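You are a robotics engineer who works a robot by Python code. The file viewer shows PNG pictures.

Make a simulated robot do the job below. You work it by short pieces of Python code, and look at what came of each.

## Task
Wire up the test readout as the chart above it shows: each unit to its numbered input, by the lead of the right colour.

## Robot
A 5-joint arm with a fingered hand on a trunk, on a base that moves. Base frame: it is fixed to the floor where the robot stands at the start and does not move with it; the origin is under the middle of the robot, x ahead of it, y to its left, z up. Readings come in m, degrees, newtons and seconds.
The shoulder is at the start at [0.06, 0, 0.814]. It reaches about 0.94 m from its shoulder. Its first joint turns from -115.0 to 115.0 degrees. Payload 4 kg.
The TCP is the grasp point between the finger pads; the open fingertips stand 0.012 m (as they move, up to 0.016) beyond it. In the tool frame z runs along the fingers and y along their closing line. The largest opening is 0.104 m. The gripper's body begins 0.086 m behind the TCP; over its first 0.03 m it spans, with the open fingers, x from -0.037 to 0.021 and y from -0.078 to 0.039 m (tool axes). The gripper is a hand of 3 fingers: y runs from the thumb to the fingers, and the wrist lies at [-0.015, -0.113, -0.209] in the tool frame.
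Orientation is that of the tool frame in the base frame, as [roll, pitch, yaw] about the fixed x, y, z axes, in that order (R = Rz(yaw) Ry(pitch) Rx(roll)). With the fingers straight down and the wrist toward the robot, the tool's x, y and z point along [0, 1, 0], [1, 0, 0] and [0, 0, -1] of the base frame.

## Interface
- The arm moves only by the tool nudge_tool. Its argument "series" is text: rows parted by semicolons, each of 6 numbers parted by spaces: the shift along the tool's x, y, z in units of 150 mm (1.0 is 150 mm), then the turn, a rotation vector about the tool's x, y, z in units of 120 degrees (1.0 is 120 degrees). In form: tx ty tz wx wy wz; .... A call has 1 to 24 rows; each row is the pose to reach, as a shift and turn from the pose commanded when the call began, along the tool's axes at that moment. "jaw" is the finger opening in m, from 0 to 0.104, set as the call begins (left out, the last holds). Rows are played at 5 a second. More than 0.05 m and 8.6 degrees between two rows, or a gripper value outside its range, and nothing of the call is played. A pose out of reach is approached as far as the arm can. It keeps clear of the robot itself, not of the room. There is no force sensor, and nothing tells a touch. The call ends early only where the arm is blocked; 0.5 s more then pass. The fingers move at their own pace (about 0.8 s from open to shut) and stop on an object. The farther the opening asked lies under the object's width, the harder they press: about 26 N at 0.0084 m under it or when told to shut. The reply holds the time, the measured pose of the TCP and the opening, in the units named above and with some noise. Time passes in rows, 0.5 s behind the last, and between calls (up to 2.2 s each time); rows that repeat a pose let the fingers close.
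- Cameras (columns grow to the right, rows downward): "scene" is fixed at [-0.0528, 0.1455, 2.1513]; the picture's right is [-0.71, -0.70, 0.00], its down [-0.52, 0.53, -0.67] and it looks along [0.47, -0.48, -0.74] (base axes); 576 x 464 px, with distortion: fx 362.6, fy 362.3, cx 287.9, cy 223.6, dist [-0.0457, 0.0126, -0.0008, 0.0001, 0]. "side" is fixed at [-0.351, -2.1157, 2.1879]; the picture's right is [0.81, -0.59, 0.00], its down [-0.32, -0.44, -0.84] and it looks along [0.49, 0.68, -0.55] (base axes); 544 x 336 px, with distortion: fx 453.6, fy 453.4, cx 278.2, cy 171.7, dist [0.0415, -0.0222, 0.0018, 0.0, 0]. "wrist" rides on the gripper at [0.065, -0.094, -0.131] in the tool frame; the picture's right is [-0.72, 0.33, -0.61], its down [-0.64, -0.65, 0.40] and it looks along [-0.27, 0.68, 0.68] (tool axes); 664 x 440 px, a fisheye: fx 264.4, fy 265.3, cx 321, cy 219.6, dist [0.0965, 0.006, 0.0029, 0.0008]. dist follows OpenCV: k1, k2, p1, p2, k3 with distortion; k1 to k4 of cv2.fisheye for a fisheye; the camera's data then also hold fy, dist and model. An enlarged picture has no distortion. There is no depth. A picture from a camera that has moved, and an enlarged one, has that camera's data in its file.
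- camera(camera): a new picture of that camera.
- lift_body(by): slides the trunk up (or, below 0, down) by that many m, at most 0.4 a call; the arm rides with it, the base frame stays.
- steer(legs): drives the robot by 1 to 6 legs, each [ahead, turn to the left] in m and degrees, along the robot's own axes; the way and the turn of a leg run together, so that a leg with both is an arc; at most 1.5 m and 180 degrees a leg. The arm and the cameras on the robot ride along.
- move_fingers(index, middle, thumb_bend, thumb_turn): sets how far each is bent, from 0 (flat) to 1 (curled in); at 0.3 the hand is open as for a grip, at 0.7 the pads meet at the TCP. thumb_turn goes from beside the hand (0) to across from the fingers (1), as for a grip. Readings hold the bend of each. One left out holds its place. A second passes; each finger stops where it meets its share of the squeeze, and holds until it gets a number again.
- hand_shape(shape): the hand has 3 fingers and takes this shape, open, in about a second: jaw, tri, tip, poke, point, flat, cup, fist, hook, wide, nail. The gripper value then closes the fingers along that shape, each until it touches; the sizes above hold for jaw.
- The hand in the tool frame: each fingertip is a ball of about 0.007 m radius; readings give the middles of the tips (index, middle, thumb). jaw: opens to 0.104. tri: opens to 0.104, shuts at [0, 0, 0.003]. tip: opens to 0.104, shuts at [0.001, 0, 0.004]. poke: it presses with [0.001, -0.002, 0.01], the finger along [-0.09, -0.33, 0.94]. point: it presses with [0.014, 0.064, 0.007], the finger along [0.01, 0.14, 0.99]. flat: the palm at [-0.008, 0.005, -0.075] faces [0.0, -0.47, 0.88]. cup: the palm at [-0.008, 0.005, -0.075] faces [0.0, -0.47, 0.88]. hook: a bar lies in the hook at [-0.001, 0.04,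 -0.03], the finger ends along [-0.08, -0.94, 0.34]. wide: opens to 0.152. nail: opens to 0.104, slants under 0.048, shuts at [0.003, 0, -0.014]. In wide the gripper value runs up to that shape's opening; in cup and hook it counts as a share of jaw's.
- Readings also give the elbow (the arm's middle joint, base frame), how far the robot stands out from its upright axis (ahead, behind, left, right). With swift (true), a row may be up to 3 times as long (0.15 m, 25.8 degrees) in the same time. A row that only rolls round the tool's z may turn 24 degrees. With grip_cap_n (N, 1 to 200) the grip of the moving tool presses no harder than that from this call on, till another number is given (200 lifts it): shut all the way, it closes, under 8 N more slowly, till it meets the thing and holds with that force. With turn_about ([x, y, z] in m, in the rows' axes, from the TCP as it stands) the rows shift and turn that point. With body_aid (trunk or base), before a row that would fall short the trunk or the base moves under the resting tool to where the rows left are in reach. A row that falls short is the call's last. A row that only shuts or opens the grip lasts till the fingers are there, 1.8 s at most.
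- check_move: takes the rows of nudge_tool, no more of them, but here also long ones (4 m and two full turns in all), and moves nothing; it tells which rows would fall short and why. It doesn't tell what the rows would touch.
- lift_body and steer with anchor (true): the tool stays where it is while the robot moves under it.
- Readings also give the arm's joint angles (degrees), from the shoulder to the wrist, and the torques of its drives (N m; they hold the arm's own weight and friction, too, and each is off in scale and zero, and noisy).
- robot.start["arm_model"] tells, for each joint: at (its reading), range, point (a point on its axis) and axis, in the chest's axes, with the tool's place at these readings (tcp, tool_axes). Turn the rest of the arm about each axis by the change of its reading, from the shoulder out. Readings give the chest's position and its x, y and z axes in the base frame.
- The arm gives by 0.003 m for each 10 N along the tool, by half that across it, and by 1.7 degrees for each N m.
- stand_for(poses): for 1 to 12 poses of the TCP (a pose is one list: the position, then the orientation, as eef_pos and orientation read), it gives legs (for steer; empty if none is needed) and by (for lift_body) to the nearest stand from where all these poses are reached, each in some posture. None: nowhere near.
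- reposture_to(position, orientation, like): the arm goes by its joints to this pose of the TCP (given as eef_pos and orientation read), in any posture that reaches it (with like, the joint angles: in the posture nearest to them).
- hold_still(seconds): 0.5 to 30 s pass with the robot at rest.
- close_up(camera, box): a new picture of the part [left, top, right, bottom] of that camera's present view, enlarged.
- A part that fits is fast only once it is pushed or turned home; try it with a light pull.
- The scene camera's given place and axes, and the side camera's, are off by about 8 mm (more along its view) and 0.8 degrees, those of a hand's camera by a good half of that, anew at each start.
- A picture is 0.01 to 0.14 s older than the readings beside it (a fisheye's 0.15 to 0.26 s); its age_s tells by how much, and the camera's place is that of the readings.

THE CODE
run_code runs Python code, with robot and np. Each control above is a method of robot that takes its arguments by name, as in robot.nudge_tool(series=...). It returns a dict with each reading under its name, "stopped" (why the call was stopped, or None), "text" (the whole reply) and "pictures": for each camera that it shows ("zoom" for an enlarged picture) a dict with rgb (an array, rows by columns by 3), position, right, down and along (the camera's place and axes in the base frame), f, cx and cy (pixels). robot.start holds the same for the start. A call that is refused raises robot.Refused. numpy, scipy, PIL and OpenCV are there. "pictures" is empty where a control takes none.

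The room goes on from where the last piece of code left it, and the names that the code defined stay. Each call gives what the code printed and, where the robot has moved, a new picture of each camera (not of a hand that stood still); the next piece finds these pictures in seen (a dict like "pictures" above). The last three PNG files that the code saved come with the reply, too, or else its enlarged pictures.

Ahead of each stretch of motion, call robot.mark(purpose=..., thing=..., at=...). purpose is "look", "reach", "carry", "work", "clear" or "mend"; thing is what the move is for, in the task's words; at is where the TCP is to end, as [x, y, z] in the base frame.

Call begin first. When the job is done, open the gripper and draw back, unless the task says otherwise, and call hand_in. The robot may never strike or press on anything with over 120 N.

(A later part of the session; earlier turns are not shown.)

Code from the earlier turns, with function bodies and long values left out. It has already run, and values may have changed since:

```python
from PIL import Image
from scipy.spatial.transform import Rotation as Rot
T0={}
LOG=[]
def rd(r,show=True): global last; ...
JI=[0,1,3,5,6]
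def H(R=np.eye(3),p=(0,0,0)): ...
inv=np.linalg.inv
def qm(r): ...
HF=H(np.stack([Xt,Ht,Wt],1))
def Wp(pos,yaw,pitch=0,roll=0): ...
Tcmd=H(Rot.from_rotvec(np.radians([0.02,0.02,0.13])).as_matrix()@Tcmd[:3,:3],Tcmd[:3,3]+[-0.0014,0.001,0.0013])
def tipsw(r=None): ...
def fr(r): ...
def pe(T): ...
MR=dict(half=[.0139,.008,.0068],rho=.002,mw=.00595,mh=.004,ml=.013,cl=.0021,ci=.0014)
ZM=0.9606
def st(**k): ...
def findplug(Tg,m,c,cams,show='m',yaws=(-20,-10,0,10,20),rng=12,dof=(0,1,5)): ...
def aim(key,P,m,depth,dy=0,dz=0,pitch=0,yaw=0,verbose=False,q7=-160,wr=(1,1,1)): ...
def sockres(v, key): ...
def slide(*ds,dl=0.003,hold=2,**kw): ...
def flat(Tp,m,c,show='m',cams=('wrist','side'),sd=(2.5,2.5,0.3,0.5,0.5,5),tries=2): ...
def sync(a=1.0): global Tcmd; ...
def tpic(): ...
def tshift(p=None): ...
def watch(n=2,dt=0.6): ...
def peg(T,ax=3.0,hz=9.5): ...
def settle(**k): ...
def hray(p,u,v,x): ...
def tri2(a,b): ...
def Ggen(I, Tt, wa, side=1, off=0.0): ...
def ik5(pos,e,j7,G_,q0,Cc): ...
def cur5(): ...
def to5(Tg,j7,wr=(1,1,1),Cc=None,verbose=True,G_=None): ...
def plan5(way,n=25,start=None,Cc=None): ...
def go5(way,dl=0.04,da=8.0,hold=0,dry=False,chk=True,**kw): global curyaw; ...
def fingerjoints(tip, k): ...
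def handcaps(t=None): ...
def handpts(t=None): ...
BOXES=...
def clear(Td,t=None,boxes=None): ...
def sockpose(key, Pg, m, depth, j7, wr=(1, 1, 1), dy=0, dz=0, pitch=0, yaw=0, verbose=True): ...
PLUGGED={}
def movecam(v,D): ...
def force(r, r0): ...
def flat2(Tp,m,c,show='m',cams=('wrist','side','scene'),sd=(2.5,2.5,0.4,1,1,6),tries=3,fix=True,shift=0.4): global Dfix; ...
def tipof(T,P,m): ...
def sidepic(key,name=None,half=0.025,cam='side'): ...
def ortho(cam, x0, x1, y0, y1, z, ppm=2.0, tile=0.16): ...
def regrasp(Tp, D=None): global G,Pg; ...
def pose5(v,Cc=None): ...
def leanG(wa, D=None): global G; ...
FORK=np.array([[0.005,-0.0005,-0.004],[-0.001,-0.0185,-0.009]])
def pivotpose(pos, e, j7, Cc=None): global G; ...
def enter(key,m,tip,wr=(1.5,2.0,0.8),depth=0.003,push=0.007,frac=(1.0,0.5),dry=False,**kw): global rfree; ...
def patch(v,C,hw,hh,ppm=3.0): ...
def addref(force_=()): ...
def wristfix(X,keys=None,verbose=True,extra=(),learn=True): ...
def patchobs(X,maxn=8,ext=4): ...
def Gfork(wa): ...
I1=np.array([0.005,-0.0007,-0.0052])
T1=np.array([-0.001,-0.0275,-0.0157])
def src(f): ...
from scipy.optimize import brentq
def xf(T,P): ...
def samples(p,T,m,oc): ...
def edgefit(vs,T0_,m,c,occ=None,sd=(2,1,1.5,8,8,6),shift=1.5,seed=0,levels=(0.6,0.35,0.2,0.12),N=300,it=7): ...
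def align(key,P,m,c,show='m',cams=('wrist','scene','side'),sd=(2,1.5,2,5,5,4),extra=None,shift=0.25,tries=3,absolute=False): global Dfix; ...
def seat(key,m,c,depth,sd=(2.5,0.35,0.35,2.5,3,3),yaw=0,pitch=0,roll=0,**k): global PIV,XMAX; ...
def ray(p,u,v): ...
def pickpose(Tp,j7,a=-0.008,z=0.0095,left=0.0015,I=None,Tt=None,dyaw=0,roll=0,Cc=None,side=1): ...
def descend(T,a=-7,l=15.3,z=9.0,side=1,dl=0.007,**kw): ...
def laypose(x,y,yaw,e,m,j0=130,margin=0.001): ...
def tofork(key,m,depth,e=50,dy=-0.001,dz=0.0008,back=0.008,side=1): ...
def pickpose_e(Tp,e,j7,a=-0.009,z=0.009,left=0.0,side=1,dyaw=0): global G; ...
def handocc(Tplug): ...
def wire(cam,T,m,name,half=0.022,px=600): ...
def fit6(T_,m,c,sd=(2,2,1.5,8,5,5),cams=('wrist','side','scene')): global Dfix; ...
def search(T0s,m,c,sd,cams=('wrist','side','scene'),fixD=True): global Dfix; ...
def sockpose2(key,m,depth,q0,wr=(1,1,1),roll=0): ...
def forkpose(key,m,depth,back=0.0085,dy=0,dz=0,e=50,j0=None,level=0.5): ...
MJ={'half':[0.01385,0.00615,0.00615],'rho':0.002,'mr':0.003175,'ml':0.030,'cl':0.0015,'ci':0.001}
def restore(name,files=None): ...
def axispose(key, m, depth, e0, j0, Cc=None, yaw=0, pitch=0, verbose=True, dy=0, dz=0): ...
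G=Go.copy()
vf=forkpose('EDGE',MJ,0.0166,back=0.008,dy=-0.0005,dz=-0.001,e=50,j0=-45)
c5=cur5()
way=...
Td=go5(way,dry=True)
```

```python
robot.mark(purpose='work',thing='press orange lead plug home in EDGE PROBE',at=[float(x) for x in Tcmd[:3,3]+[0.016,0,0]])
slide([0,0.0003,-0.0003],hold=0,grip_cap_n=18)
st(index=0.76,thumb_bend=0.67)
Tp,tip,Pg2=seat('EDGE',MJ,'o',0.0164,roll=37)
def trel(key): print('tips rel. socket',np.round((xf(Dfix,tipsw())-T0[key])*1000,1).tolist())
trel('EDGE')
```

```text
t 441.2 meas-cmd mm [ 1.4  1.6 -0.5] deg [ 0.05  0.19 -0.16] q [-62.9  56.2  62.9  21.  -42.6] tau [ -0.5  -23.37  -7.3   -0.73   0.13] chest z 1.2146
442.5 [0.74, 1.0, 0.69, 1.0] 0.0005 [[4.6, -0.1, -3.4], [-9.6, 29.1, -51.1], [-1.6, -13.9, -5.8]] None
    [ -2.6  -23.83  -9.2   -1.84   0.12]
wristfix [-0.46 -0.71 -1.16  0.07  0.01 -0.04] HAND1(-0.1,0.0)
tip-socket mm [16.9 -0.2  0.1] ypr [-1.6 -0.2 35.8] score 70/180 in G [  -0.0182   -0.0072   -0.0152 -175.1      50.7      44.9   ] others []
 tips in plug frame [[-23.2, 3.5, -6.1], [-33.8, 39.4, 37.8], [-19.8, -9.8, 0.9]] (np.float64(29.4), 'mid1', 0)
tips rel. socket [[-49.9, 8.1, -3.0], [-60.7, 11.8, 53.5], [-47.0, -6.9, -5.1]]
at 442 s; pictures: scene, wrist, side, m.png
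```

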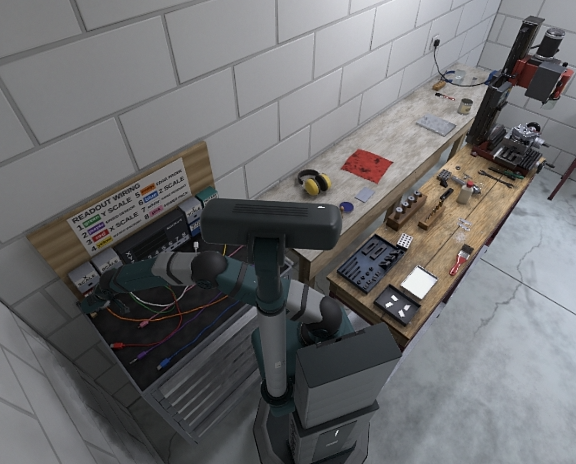

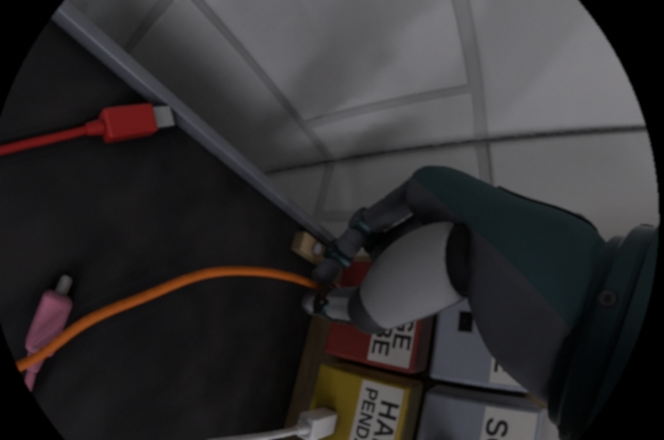

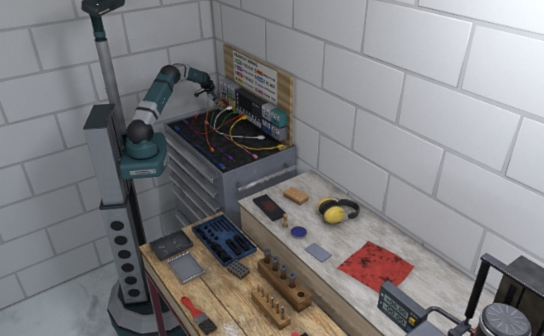

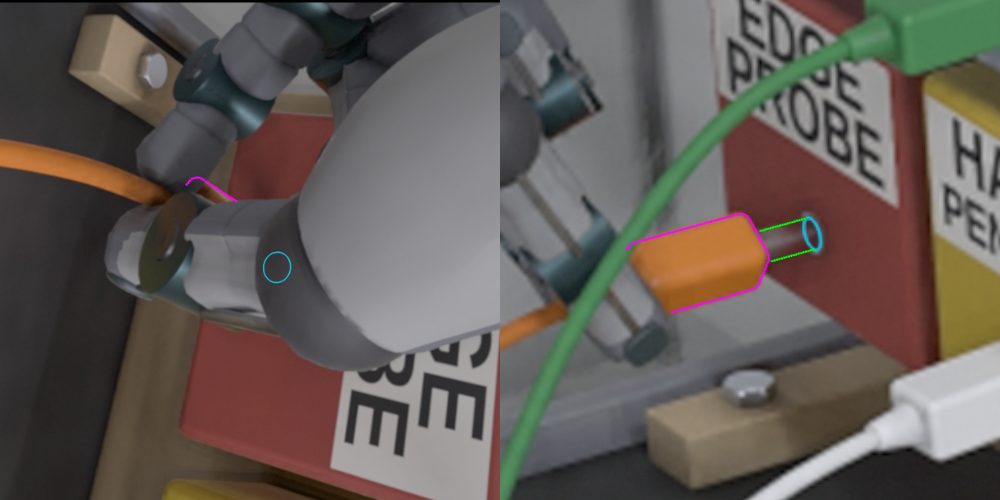

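```python
rfree=LOG[-3] if False else None
for i in range(-5,0): print(LOG[i].get('time_s'),np.array(LOG[i]['joint torques'])[JI])
rfree=[l for l in LOG if abs(l.get('time_s',0)-441.0)<0.06][0]
print('F now',force(last,rfree))
slide([0.003,0,0.0015],[0.009,0,0],dl=0.003,hold=1); fr(last); print('F',force(last,rfree))
Tp,tip,Pg2=seat('EDGE',MJ,'o',0.026,roll=37); trel('EDGE')
```

```text
434.5 [ -0.44 -23.61  -7.47  -0.22   0.02]
437.9 [ -0.83 -20.97  -7.67  -0.56   0.04]
441.0 [ -0.09 -22.71  -7.6   -0.6    0.07]
441.2 [ -0.5  -23.37  -7.3   -0.73   0.13]
442.5 [ -2.6  -23.83  -9.2   -1.84   0.12]
F now [-3.4 -6.2  0.7]
t 444.2 meas-cmd mm [-3.3 -0.5 -1.2] deg [-0.12  0.25 -0.44] q [-62.4  57.8  59.7  22.8 -42.8] tau [  3.46 -24.94 -11.5   -2.75  -0.3 ] chest z 1.2126
444.2 [0.76, 1.0, 0.68, 1.0] 0.0015 [[5.0, -1.2, -6.9], [-9.6, 29.1, -51.1], [2.1, -16.9, -7.8]] None
F [-11.1  -1.7  -0.8]
wristfix [-0.41 -0.42 -1.02  0.06  0.   -0.03] HAND1(-0.1,0.0)
tip-socket mm [21.1 -0.  -0.1] ypr [-0.3  0.9 35.7] score 56/151 in G [  -0.0138   -0.005    -0.0124 -172.4      51.5      47.    ] others []
 tips in plug frame [[-20.2, 5.5, -3.9], [-29.6, 42.1, 36.7], [-19.3, -9.9, 0.5]] (np.float64(20.1), 'mid1', 0)
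tips rel. socket [[-43.0, 7.0, 1.0], [-51.5, 13.2, 55.5], [-42.2, -8.0, -4.5]]
at 444 s; pictures: scene, wrist, side, m.png
```

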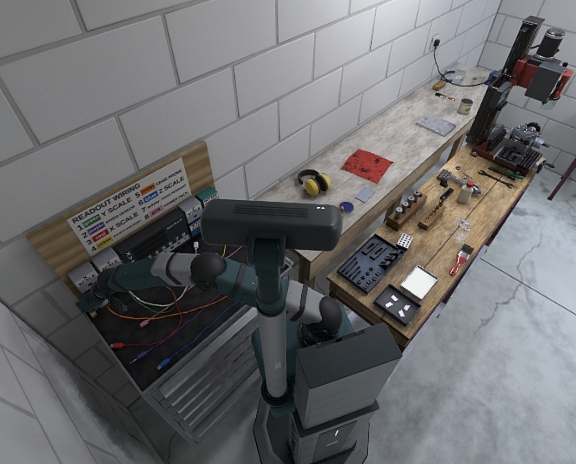

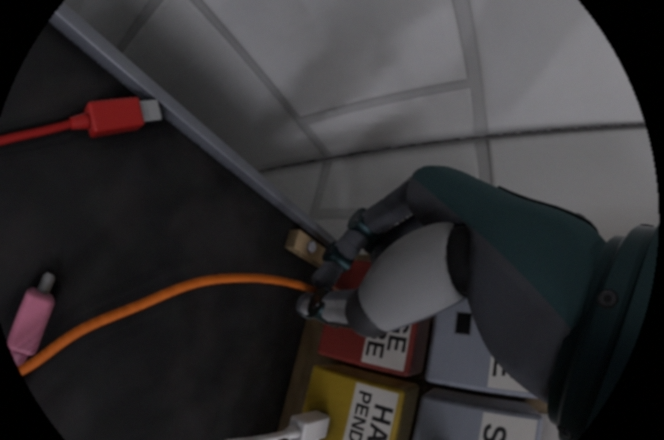

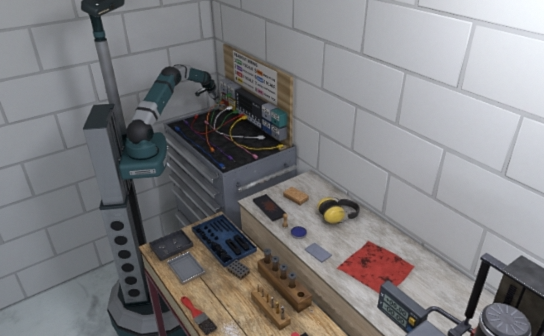

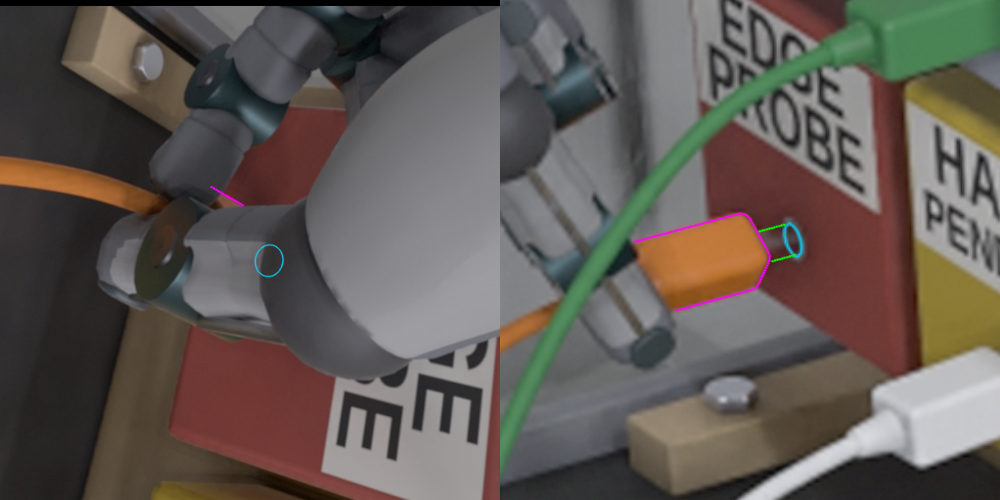

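```python
slide([0.008,0,-0.0005],dl=0.0027,hold=1); fr(last); print('F',force(last,rfree))
Tp,tip,Pg2=seat('EDGE',MJ,'o',0.028,roll=37); trel('EDGE')
```

```text
t 445.0 meas-cmd mm [-4.8 -1.4 -2.4] deg [-0.14 -0.06 -0.6 ] q [-62.2  59.1  57.5  23.6 -43.1] tau [  2.98 -25.26 -11.9   -3.48  -0.38] chest z 1.2137
445.0 [0.76, 1.0, 0.68, 1.0] 0.0014 [[5.0, -1.2, -6.9], [-9.6, 29.1, -51.1], [2.1, -16.9, -7.8]] None
F [-14.4  -4.4   0.5]
wristfix [-0.41 -0.9  -0.63  0.06 -0.   -0.04] HAND1(-0.1,0.1)
tip-socket mm [27.8 -0.2 -0.1] ypr [-1.   0.3 36.6] score 53/138 in G [  -0.0147   -0.0067   -0.0119 -173.4      51.4      47.2   ] others []
 tips in plug frame [[-20.5, 3.5, -3.4], [-29.7, 40.8, 36.7], [-19.5, -11.9, 1.2]] (np.float64(13.7), 'mid1', 0)
tips rel. socket [[-36.5, 5.7, -0.4], [-45.3, 11.9, 54.1], [-35.7, -9.4, -5.9]]
at 445 s; pictures: scene, wrist, side, m.png
```

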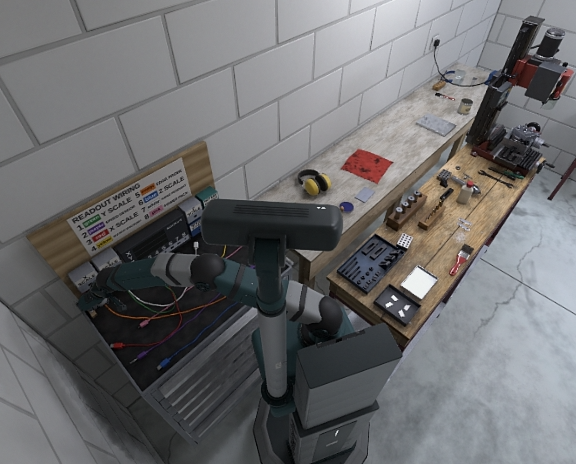

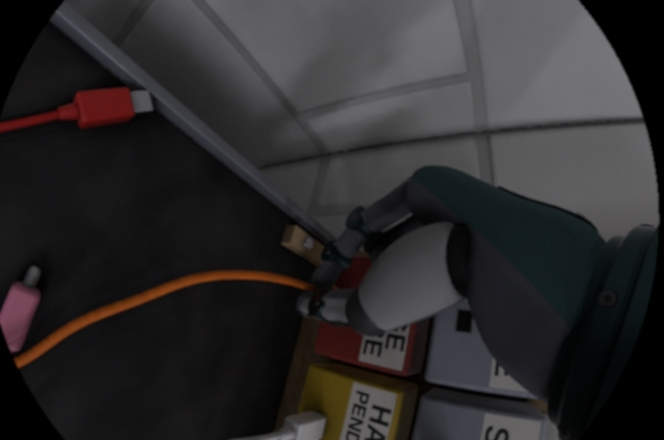

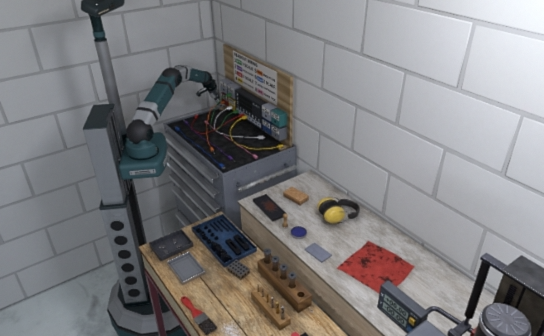

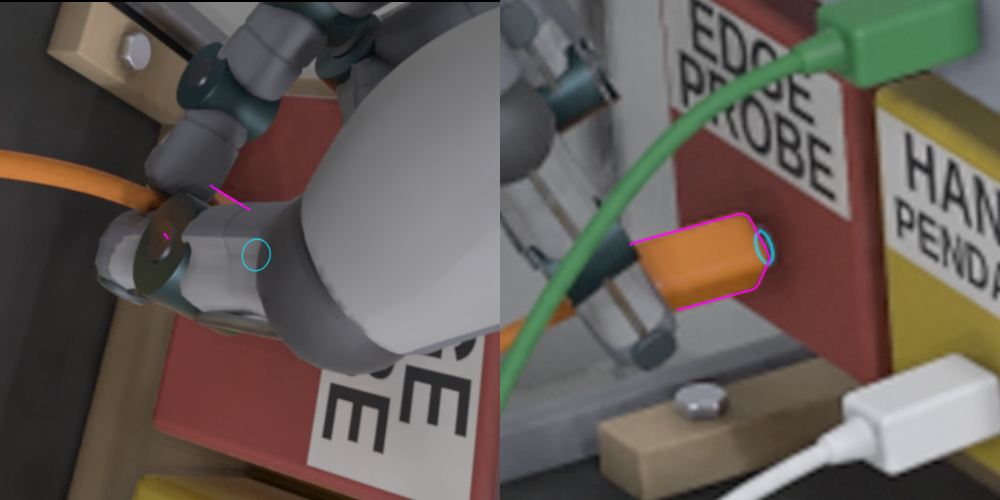

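```python
slide([0.005,0.001,0.0003],dl=0.0027,hold=1); fr(last); print('F',force(last,rfree))
Tp,tip,Pg2=seat('EDGE',MJ,'o',0.030,roll=37); trel('EDGE')
```

```text
t 445.7 meas-cmd mm [-6.3 -0.7 -2.6] deg [-0.24  0.19 -0.49] q [-62.1  60.   55.8  24.6 -43.2] tau [  5.21 -28.73 -14.62  -5.05  -0.53] chest z 1.2149
445.7 [0.76, 1.0, 0.69, 1.0] 0.0017 [[5.6, -0.7, -9.2], [-9.6, 29.1, -51.1], [1.0, -18.1, -8.5]] None
F [-21.1  -5.6  -1.8]
wristfix [-0.44 -0.34 -1.19  0.07  0.   -0.03] HAND1(-0.1,0.0)
tip-socket mm [29.7 -0.4 -0.2] ypr [-1.5  0.7 36.7] score 46/125 in G [  -0.0142   -0.0044   -0.0105 -174.4      51.6      46.6   ] others []
 tips in plug frame [[-20.8, 5.3, -3.5], [-28.5, 41.8, 35.0], [-17.4, -11.8, 1.0]] (np.float64(10.1), 'mid1', 0)
tips rel. socket [[-34.7, 7.7, 0.9], [-41.6, 14.2, 53.7], [-31.8, -8.8, -5.7]]
at 446 s; pictures: scene, wrist, side, m.png
```

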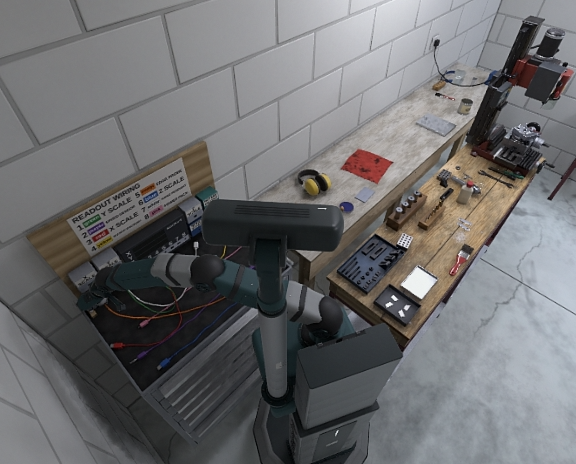

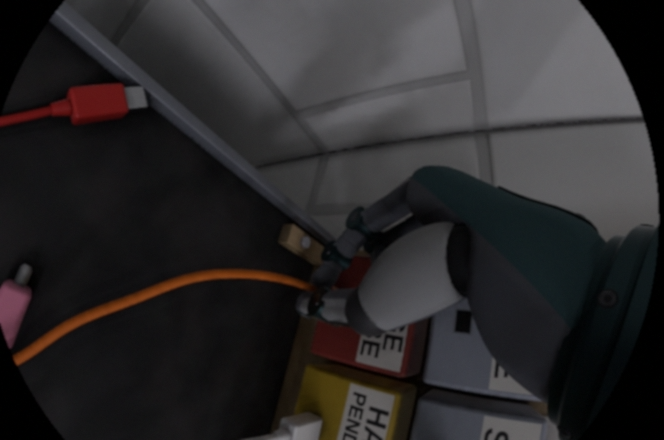

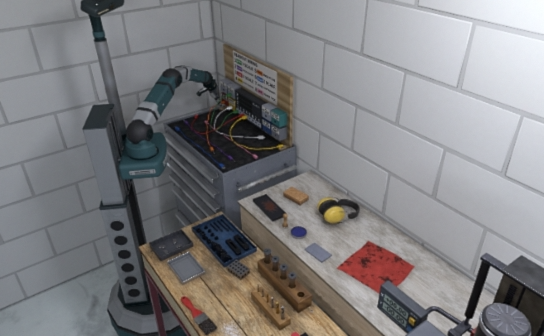

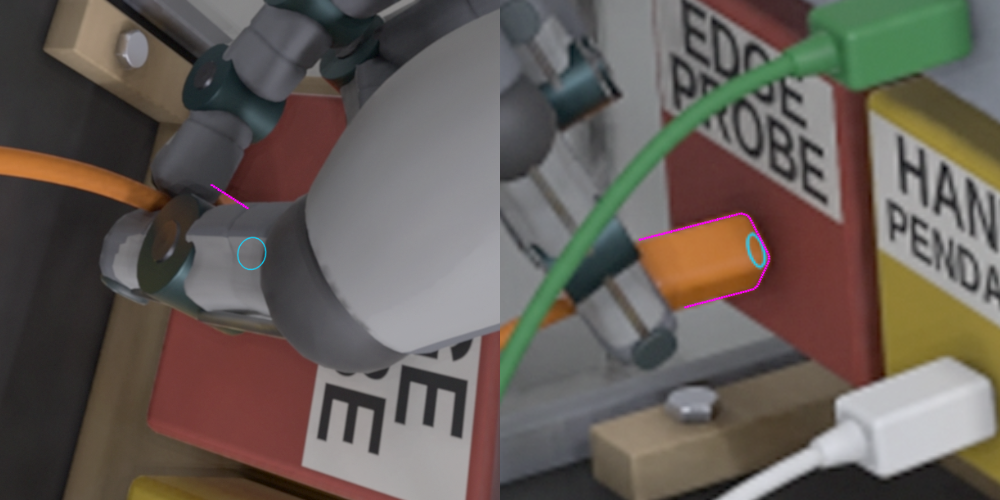

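```python
robot.mark(purpose='work',thing='light pull on orange lead plug in EDGE PROBE',at=[float(x) for x in Tcmd[:3,3]+[-0.015,0,0]])
slide([-0.015,0,0],dl=0.005,hold=1); fr(last); print('F',force(last,rfree))
Tp,tip,Pg2=seat('EDGE',MJ,'o',0.030,roll=37); trel('EDGE')
```

```text
t 447.0 meas-cmd mm [ 1.5 -0.4 -1.1] deg [-0.22 -0.03 -0.15] q [-62.5  58.   59.4  22.7 -43.2] tau [ -5.02 -23.5   -8.38  -0.94   0.28] chest z 1.2144
447.0 [0.75, 1.0, 0.7, 1.0] 0.0019 [[4.7, -0.8, -7.5], [-9.6, 29.1, -51.1], [-3.2, -16.1, -6.9]] None
F [ 2.6 -6.  -0.8]
wristfix [-0.32 -0.22 -0.88  0.05  0.   -0.02] HAND1(-0.1,0.0)
tip-socket mm [29.6 -0.2 -0.4] ypr [-0.9  1.3 36.4] score 51/134 in G [  -0.0173   -0.0043   -0.0169 -173.6      52.4      46.9   ] others []
 tips in plug frame [[-26.0, 6.3, -4.0], [-36.2, 42.9, 35.4], [-19.8, -8.6, 1.9]] (np.float64(17.6), 'mid1', 0)
tips rel. socket [[-40.1, 8.3, 1.7], [-48.9, 14.5, 55.4], [-34.2, -7.3, -2.4]]
at 447 s; pictures: scene, wrist, side, m.png
```

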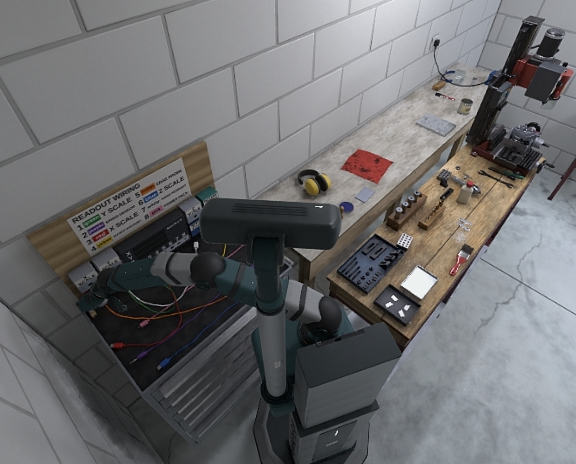

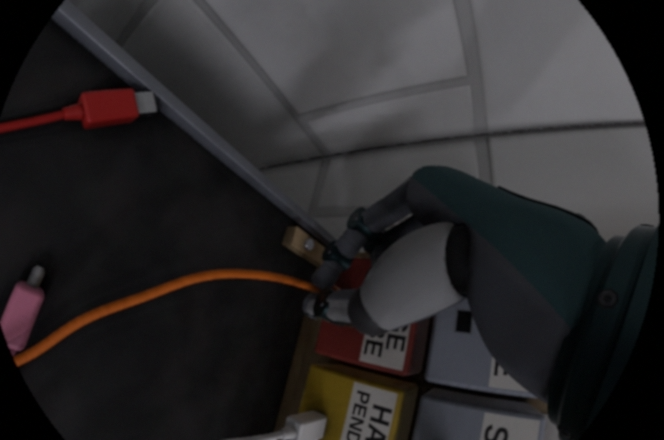

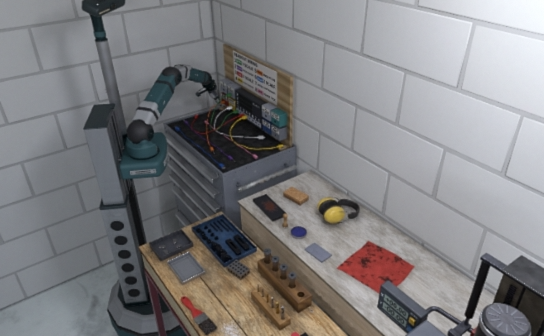

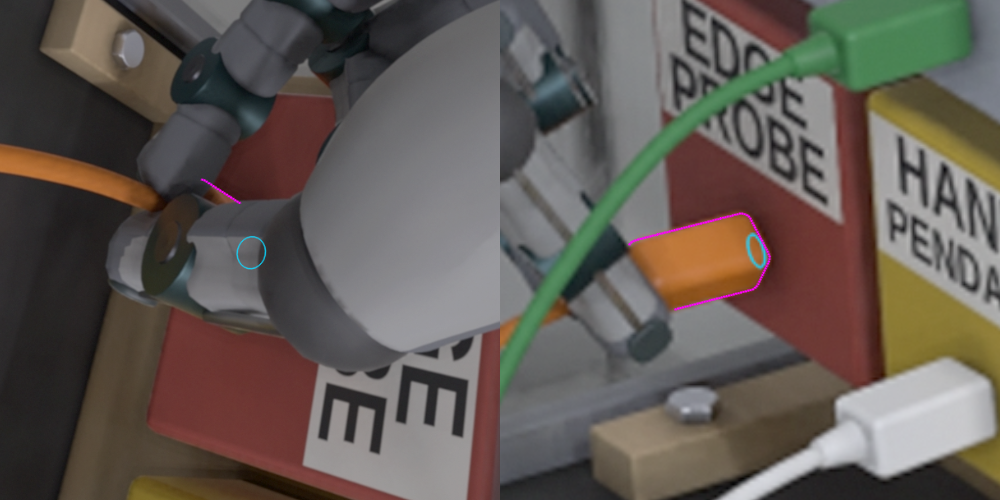

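```python
slide([-0.003,0.001,0],dl=0.005,hold=1); fr(last); print('F',force(last,rfree))
robot.mark(purpose='clear',thing='let go of the orange lead plug in EDGE PROBE',at=[float(x) for x in Tcmd[:3,3]])
st(index=0.735,thumb_bend=0.46)
Tp,tip,Pg2=seat('EDGE',MJ,'o',0.030,roll=37); trel('EDGE')
PLUGGED['EDGE']='o'
BOXES['EDGEplug']=([0.853,0.135-0.008,1.022],[0.9,0.135+0.008,1.038])
a=ortho('scene',0.52,0.92,-0.12,0.24,ZM+0.006,2.0); b=ortho('side',0.52,0.92,-0.48,0.24,ZM+0.006,2.0)
Image.fromarray(a).save('a.png'); Image.fromarray(b).save('b.png')
```

```text
t 447.5 meas-cmd mm [ 3.1 -2.  -2. ] deg [-0.11  0.04 -0.1 ] q [-62.6  57.6  60.1  22.3 -43.2] tau [ -8.9  -22.81  -7.88  -0.37   0.52] chest z 1.214
447.5 [0.75, 1.0, 0.67, 1.0] 0.0005 [[4.1, 0.2, -6.6], [-9.6, 29.1, -51.1], [-1.2, -15.4, -6.8]] None
F [ 7.9 -8.5 -1.2]
448.8 [0.73, 1.0, 0.49, 1.0] 0.026 [[4.9, 1.0, 0.1], [-9.6, 29.1, -51.1], [-2.7, -33.1, -21.3]] None
    [ -0.31 -23.26  -7.72  -0.69   0.09]
wristfix [-0.58 -0.82 -1.46  0.08 -0.   -0.04] HAND1(-0.1,0.0)
tip-socket mm [29.6  0.3 -0.5] ypr [ 0.6  1.7 37.9] score 74/180 in G [  -0.0195   -0.0027   -0.0189 -171.3      52.6      50.2   ] others []
 tips in plug frame [[-24.4, 8.0, -13.1], [-39.0, 45.2, 31.9], [-32.2, -21.4, 14.3]] (np.float64(20.3), 'mid1', 0)
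tips rel. socket [[-39.0, 13.9, -3.8], [-51.8, 15.4, 54.9], [-46.2, -26.3, -0.1]]
at 449 s; pictures: scene, wrist, side, m.png, a.png, b.png
```

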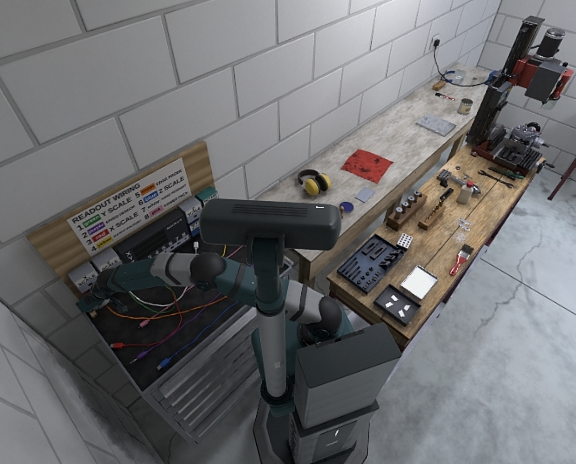

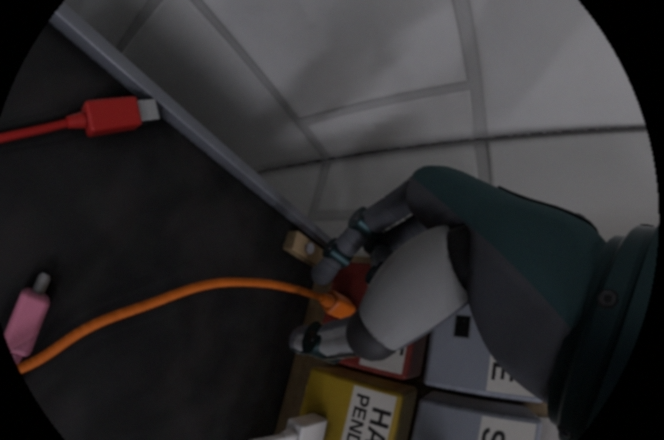

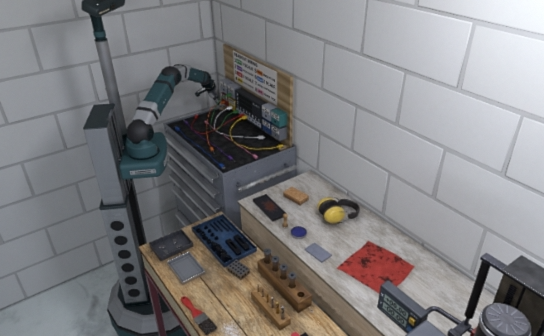

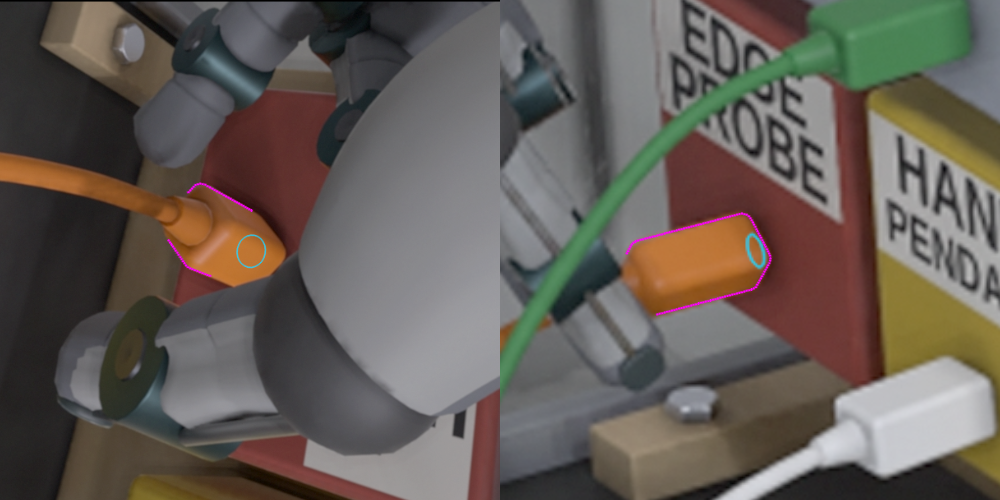

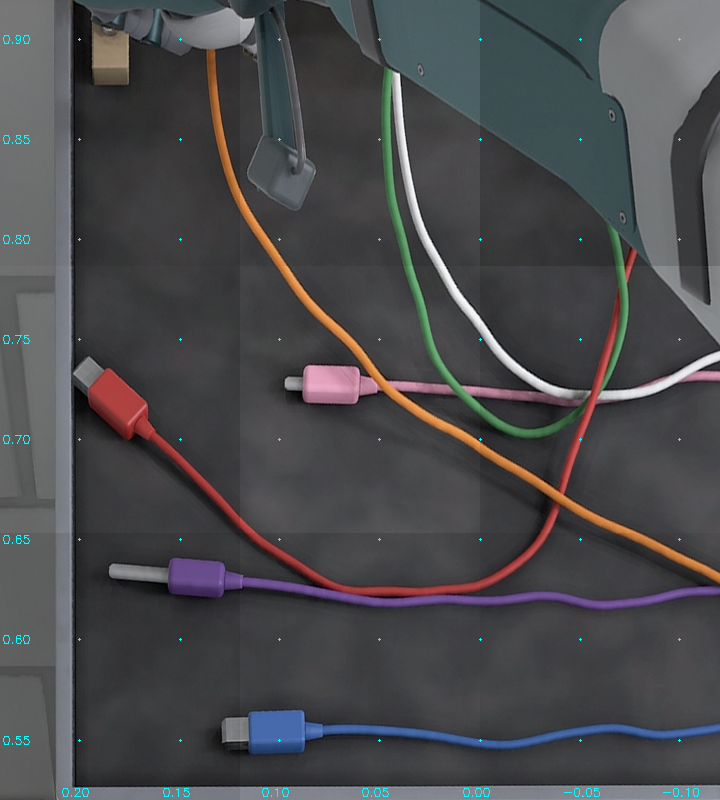

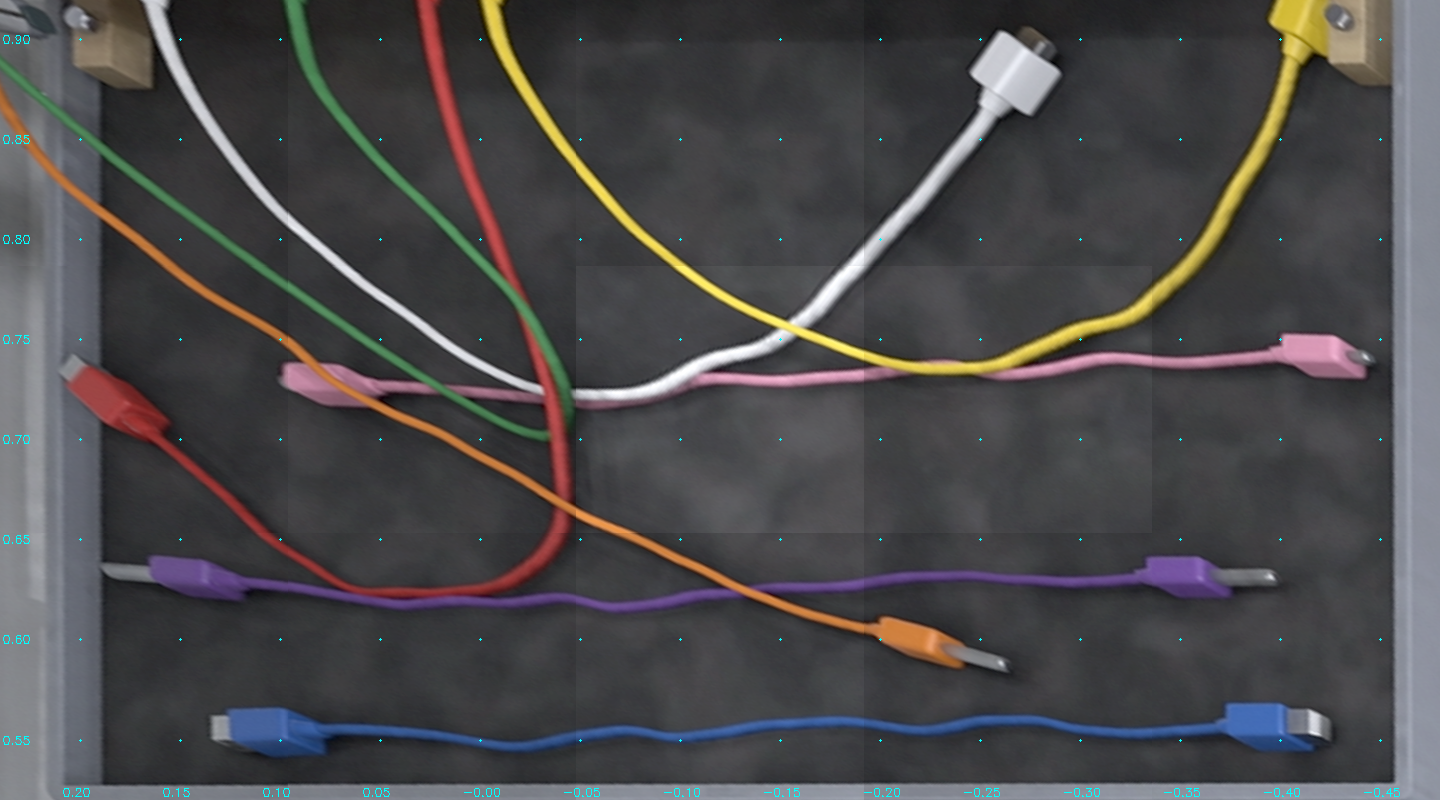

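```python
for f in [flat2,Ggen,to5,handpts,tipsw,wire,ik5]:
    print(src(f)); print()
print(I1,T1)
Tr=findplug(Wp([0.717,0.181,ZM+0.0068],48),MR,'r',('scene','wrist','side'),yaws=(-6,0,6))
```

```text
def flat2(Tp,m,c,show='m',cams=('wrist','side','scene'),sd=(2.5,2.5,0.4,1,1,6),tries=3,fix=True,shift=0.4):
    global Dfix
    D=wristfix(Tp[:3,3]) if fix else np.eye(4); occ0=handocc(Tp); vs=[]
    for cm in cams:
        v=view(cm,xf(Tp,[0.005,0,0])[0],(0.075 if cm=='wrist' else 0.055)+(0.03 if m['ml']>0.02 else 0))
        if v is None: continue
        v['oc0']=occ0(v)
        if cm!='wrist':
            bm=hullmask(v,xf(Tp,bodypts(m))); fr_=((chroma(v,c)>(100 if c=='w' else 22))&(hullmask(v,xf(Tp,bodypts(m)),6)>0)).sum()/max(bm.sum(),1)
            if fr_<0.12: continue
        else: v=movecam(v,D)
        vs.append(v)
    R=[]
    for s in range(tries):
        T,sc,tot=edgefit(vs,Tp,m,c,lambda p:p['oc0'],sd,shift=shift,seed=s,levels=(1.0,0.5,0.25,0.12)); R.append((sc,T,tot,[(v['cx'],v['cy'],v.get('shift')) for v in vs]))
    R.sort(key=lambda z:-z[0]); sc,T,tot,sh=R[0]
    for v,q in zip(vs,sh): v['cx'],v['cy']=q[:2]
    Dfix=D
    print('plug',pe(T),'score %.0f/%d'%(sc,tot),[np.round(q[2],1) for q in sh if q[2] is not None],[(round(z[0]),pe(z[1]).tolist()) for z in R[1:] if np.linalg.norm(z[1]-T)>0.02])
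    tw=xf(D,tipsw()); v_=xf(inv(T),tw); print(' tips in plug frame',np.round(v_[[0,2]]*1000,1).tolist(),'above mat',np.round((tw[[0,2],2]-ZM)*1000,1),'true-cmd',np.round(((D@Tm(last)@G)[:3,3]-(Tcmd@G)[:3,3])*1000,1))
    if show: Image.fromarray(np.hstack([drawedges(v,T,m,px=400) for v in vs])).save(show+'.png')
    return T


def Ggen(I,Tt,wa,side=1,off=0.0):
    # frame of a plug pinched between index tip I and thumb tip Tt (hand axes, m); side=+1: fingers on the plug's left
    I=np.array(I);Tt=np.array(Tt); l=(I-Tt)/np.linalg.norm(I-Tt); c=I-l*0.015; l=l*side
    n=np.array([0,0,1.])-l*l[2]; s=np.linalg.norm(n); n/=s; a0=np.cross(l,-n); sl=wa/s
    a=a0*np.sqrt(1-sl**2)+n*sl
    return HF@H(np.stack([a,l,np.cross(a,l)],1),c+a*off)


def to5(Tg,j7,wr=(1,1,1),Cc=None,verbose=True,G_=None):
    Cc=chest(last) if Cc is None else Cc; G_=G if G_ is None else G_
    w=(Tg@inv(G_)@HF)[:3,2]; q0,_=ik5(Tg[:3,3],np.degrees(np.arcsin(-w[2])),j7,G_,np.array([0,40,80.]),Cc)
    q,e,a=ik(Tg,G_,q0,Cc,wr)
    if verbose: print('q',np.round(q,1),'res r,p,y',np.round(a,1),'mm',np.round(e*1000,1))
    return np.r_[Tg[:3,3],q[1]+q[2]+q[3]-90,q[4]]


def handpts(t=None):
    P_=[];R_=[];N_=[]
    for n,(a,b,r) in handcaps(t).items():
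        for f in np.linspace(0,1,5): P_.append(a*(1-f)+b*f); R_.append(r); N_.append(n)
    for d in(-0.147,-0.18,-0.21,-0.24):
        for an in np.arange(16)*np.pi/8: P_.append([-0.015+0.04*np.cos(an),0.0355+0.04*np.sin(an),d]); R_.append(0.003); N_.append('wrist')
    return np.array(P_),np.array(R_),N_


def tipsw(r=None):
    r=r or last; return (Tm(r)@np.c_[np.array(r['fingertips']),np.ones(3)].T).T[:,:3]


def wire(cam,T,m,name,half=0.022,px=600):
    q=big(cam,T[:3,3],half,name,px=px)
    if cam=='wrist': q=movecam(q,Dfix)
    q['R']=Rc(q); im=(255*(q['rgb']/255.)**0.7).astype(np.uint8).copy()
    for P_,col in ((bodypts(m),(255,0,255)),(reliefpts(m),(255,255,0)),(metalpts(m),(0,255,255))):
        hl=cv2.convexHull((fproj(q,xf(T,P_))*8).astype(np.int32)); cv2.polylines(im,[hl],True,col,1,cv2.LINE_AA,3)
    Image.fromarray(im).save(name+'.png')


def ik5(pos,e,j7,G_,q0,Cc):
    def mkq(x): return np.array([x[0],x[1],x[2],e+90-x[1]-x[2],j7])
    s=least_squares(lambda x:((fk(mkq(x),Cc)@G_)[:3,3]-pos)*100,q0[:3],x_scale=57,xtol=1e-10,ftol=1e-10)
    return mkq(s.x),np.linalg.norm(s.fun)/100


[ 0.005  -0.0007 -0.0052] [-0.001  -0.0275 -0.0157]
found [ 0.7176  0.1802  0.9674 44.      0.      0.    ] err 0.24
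at 449 s; pictures: m.png
```

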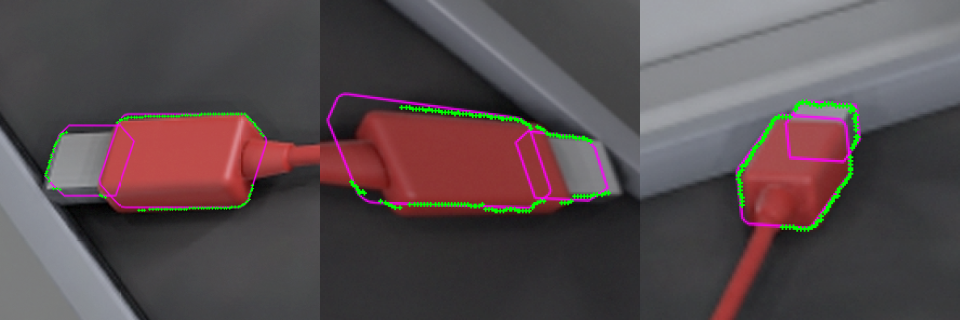

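```python
Tr=flat2(Wp([0.719,0.181,ZM+0.0068],46),MR,'r',sd=(3,3,1.5,8,6,6),tries=4)
```

```text
no panel features seen
plug [ 0.7208  0.1819  0.9656 47.2     0.7    -1.7   ] score 364/781 [array([-1.6,  0.2]), array([1.8, 0.8])] []
 tips in plug frame [[65.5, -121.3, 58.9], [31.1, -143.3, 61.6]] above mat [66.6 70.4] true-cmd [ 1.9  0.3 -0.9]
at 449 s; pictures: m.png
```

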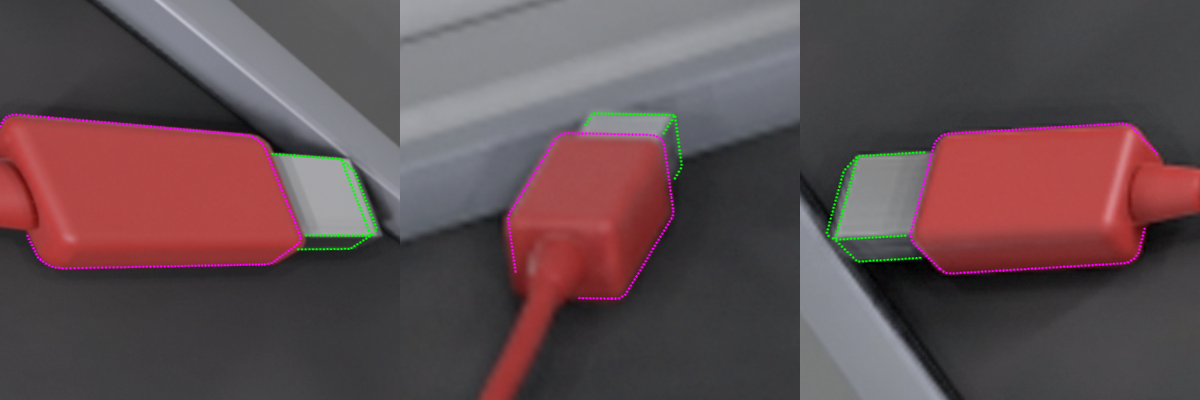

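```python
Tr=Wp([0.7200,0.1815,ZM+0.0068],47)
def levelpose(P,e,j0,side,ref='G'):
    # hand state at lean e with a level pinch line; P is the place of the pinch centre (ref G) or of the index tip (ref I)
    global G
    Gs=G; G=Ggen(I1,T1,0.0,side); pos=np.array(P,float)
    for i in range(3):
        j=brentq(lambda j:(pose5([*pos,e,j])@G)[2,1],j0-45,j0+45,xtol=0.05); T=pose5([*pos,e,j])
        if ref=='I': pos=pos+np.array(P)-xf(T@HF,I1)[0]
    R=(T@G)[:3,:3]; G_=G@H(Rot.from_rotvec([0,np.arctan2(R[2,0],R[2,2]),0]).as_matrix()); G=Gs
    return G_,np.r_[pos,e,j]
Gold=G.copy(); c5old=cur5()
C=Tr[:3,3]-0.137*Tr[:3,0]
def arcplug(y): return Wp(C+0.137*np.array([np.cos(np.radians(y)),np.sin(np.radians(y)),0]),y)
for e in (50,54,58):
    P=xf(arcplug(21),[-0.004,0.015,0.002])[0]; G,v=levelpose(P,e,-45,1,'I'); print(e,np.round(v,4),pe(pose5(v)@G))
    Pg=H(p=[0.008,0,-0.002])@Wp([0,0,0],6)
    vv,T=sockpose2('X',MR,0.005,qm(last))
G=Gold
for l in LOG[-400:]:
    if 'bend' in l and abs(l['bend'][0]-0.75)<0.006 and l['bend'][2]<0.55: print(l['time_s'],l['bend'],np.round(xf(inv(HF),np.array(l['fingertips']))*1000,1).tolist())
```

```text
50 [  0.747    0.1281   0.9694  50.     -50.2551] [ 0.747   0.1281  0.9694  6.5    -0.      0.    ]
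[  0.8616   0.1337   1.1136  50.2087 -44.8935] q [-62.4  54.8  51.5  33.9 -44.9] plug [0.8695 0.1334 1.1113 2.8    1.9    2.9   ] {'panel': (9.2, 'mid1'), 'board': (55.2, 'mid1'), 'Yplug': (44.7, 'thumbtip'), 'EDGEplug': (66.5, 'idxtip')} (np.float64(1.2), 'mid1', 0)
54 [  0.746    0.128    0.9694  54.     -45.6037] [ 0.746   0.128   0.9694  2.5    -0.      0.    ]
[  0.8615   0.1348   1.1129  54.0444 -43.0217] q [-62.4  58.9  42.8  42.3 -43. ] plug [0.8694 0.1342 1.1108 1.1    0.9    1.3   ] {'panel': (6.3, 'mid1'), 'board': (52.3, 'mid1'), 'Yplug': (46.1, 'thumbtip'), 'EDGEplug': (65.4, 'idxtip')} (np.float64(-1.7), 'mid1', 0)
58 [  0.7446   0.128    0.9694  58.     -39.6439] [ 0.7446  0.128   0.9694 -2.8    -0.     -0.    ]
[  0.8614   0.1359   1.1121  58.0107 -41.2254] q [-62.3  65.4  29.7  53.  -41.2] plug [ 0.8694  0.1349  1.1102 -0.5    -0.5    -0.7   ] {'panel': (3.4, 'mid1'), 'board': (49.4, 'mid1'), 'Yplug': (47.3, 'thumbtip'), 'EDGEplug': (63.9, 'idxtip')} (np.float64(-4.6), 'mid1', 0)
228.4 [0.75, 1.0, 0.51, 1.0] [[5.8, -0.2, -3.6], [-9.6, 29.1, -51.1], [-3.6, -32.7, -21.0]]
271.8 [0.75, 1.0, 0.47, 1.0] [[5.0, 0.1, -6.3], [-9.6, 29.1, -51.1], [-3.1, -36.2, -23.4]]
274.0 [0.75, 1.0, 0.46, 1.0] [[5.0, 0.1, -6.3], [-9.6, 29.1, -51.1], [-3.1, -36.2, -23.4]]
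274.9 [0.75, 1.0, 0.52, 1.0] [[5.0, 0.1, -6.3], [-9.6, 29.1, -51.1], [-3.2, -32.4, -20.4]]
276.1 [0.75, 1.0, 0.52, 1.0] [[5.0, 0.1, -6.3], [-9.6, 29.1, -51.1], [-3.2, -32.4, -20.4]]
278.4 [0.75, 1.0, 0.54, 1.0] [[4.5, -1.3, -4.4], [-9.6, 29.1, -51.1], [-3.1, -31.4, -19.9]]
298.3 [0.75, 1.0, 0.43, 1.0] [[5.1, -0.4, -6.3], [-9.6, 29.1, -51.1], [-3.4, -36.2, -24.8]]
301.1 [0.75, 1.0, 0.53, 1.0] [[6.4, -0.7, -6.8], [-9.6, 29.1, -51.1], [-2.9, -27.6, -17.9]]
311.6 [0.75, 1.0, 0.51, 1.0] [[4.1, -2.3, -6.0], [-9.6, 29.1, -51.1], [-3.1, -29.7, -19.2]]
318.5 [0.75, 1.0, 0.45, 1.0] [[4.4, -1.5, -5.0], [-9.6, 29.1, -51.1], [-6.6, -36.7, -25.1]]
329.0 [0.75, 1.0, 0.51, 1.0] [[4.8, -0.5, -5.4], [-9.6, 29.1, -51.1], [-5.1, -33.5, -23.2]]
332.3 [0.75, 1.0, 0.52, 1.0] [[6.2, -1.8, -5.1], [-9.6, 29.1, -51.1], [-5.8, -33.2, -22.9]]
335.2 [0.75, 1.0, 0.52, 1.0] [[6.2, -1.8, -5.1], [-9.6, 29.1, -51.1], [-5.8, -33.2, -22.9]]
338.1 [0.75, 1.0, 0.52, 1.0] [[6.2, -1.8, -5.1], [-9.6, 29.1, -51.1], [-5.8, -33.2, -22.9]]
339.3 [0.75, 1.0, 0.52, 1.0] [[5.0, -2.1, -5.3], [-9.6, 29.1, -51.1], [-5.8, -33.2, -22.9]]
350.3 [0.75, 1.0, 0.43, 1.0] [[4.8, -0.8, -6.2], [-9.6, 29.1, -51.1], [-2.9, -37.1, -25.5]]
356.6 [0.75, 1.0, 0.54, 1.0] [[4.8, -1.7, -4.8], [-9.6, 29.1, -51.1], [-1.9, -30.4, -19.5]]
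363.6 [0.75, 1.0, 0.43, 1.0] [[5.0, -1.5, -6.1], [-9.6, 29.1, -51.1], [-5.2, -35.9, -23.5]]
367.5 [0.75, 1.0, 0.51, 1.0] [[4.9, -1.7, -4.9], [-9.6, 29.1, -51.1], [-3.9, -32.7, -20.6]]
368.8 [0.75, 1.0, 0.51, 1.0] [[4.9, -1.7, -4.9], [-9.6, 29.1, -51.1], [-3.9, -32.7, -20.6]]
382.6 [0.75, 1.0, 0.45, 1.0] [[6.3, -1.1, -5.8], [-9.6, 29.1, -51.1], [-2.7, -37.0, -23.6]]
384.5 [0.75, 1.0, 0.44, 1.0] [[6.3, -1.1, -5.8], [-9.6, 29.1, -51.1], [-2.7, -37.0, -23.6]]
386.6 [0.75, 1.0, 0.44, 1.0] [[6.3, -1.1, -5.8], [-9.6, 29.1, -51.1], [-2.7, -37.0, -23.6]]
390.1 [0.75, 1.0, 0.5, 1.0] [[4.4, -1.3, -5.1], [-9.6, 29.1, -51.1], [-3.9, -33.6, -22.1]]
390.8 [0.75, 1.0, 0.51, 1.0] [[4.4, -1.3, -5.1], [-9.6, 29.1, -51.1], [-3.8, -31.9, -20.7]]
401.9 [0.75, 1.0, 0.44, 1.0] [[6.7, -1.3, -6.6], [-9.6, 29.1, -51.1], [-0.9, -37.9, -24.4]]
405.5 [0.75, 1.0, 0.52, 1.0] [[5.0, -0.3, -4.9], [-9.6, 29.1, -51.1], [-1.4, -35.2, -23.3]]
at 449 s; pictures: none, as the robot has not moved
```

```python
Pend=xf(arcplug(21),[-0.004,0.015,0.002])[0]; G,vend=levelpose(Pend,51,-45,1,'I')
Ps=xf(Tr,[-0.005,0.0205,0.0025])[0]; _,vs=levelpose(Ps,51,-45,1,'I'); print(vs,vend,pe(pose5(vs)@G))
c5=cur5()
way=[c5+[-0.008,0.004,0.022,0,0],(c5+vs)/2+[0,0.012,0.05,0,0],vs+[0,0,0.028,0,0]]
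Td=go5(way,dry=True); print(clear([pose5(vs)]))
robot.mark(purpose='reach',thing='left plug of the red lead',at=[float(x) for x in pose5(vs)[:3,3]])
go5(way,dl=0.025,chk=False)
st(index=0.753,thumb_bend=0.46)
robot.hold_still(seconds=0.5) if False else None
Tr2=flat2(Tr,MR,'r',sd=(3,3,0.6,2,2,5))
```

```text
[  0.7045   0.1771   0.9699  51.     -49.1881] [  0.7468   0.128    0.9694  51.     -49.187 ] [ 0.7045  0.1771  0.9699 11.2     0.      0.    ]
ok True worst mm 0.0 qmin [-74.  46.  61.   7. -49.] qmax [-63.  57.  87.  23. -43.] end [ 0.7045  0.1771  0.9979 11.2     0.      0.    ]
clear mm {'panel': (np.float64(22.2), 'mid1', 0), 'board': (np.float64(68.2), 'mid1', 0), 'mat': (np.float64(26.9), 'idxtip', 74), 'rimL': (np.float64(12.3), 'idxtip', 74), 'footL': (np.float64(44.5), 'idxtip', 0), 'wallL': (np.float64(122.3), 'palm', 72), 'Yplug': (np.float64(57.2), 'thumb2', 7), 'HANDplug': (np.float64(42.7), 'thumbtip', 0), 'EDGEplug': (np.float64(-0.7), 'idxtip', 0)}
{'panel': (np.float64(179.8), 'thumbtip', 0), 'board': (np.float64(222.6), 'thumbtip', 0), 'mat': (np.float64(-1.1), 'idxtip', 0), 'rimL': (np.float64(-11.4), 'idx2', 0), 'footL': (np.float64(157.4), 'thumbtip', 0), 'wallL': (np.float64(122.3), 'palm', 0), 'Yplug': (np.float64(185.0), 'wrist', 0), 'HANDplug': (np.float64(173.7), 'thumbtip', 0), 'EDGEplug': (np.float64(146.2), 'thumbtip', 0)}
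clear mm {'panel': (np.float64(22.2), 'mid1', 0), 'board': (np.float64(68.2), 'mid1', 0), 'mat': (np.float64(26.9), 'idxtip', 74), 'rimL': (np.float64(12.3), 'idxtip', 74), 'footL': (np.float64(44.5), 'idxtip', 0), 'wallL': (np.float64(122.3), 'palm', 72), 'Yplug': (np.float64(57.2), 'thumb2', 7), 'HANDplug': (np.float64(42.7), 'thumbtip', 0), 'EDGEplug': (np.float64(-0.7), 'idxtip', 0)}
t 450.9 meas-cmd mm [ 1.2  0.6 -1.2] deg [-0.07 -0.16  0.07] q [-73.5  46.9  86.9   7.2 -49.2] tau [ -0.68 -19.87  -6.93  -0.66   0.11] chest z 1.2151
451.8 [0.75, 1.0, 0.52, 1.0] 0.0215 [[4.8, -0.9, -6.9], [-9.6, 29.1, -51.1], [-2.7, -33.1, -21.3]] None
    [ -0.54 -20.37  -6.56  -0.63   0.06]
no panel features seen
plug [ 0.7201  0.1819  0.9677 47.5    -0.3     0.4   ] score 179/371 [array([-0.7,  1.5]), array([0.2, 0.4])] []
 tips in plug frame [[-4.8, 20.3, 30.4], [-26.6, -8.3, 32.3]] above mat [37.6 39.2] true-cmd [ 0.9  1.  -1. ]
at 452 s; pictures: scene, wrist, side, m.png
```

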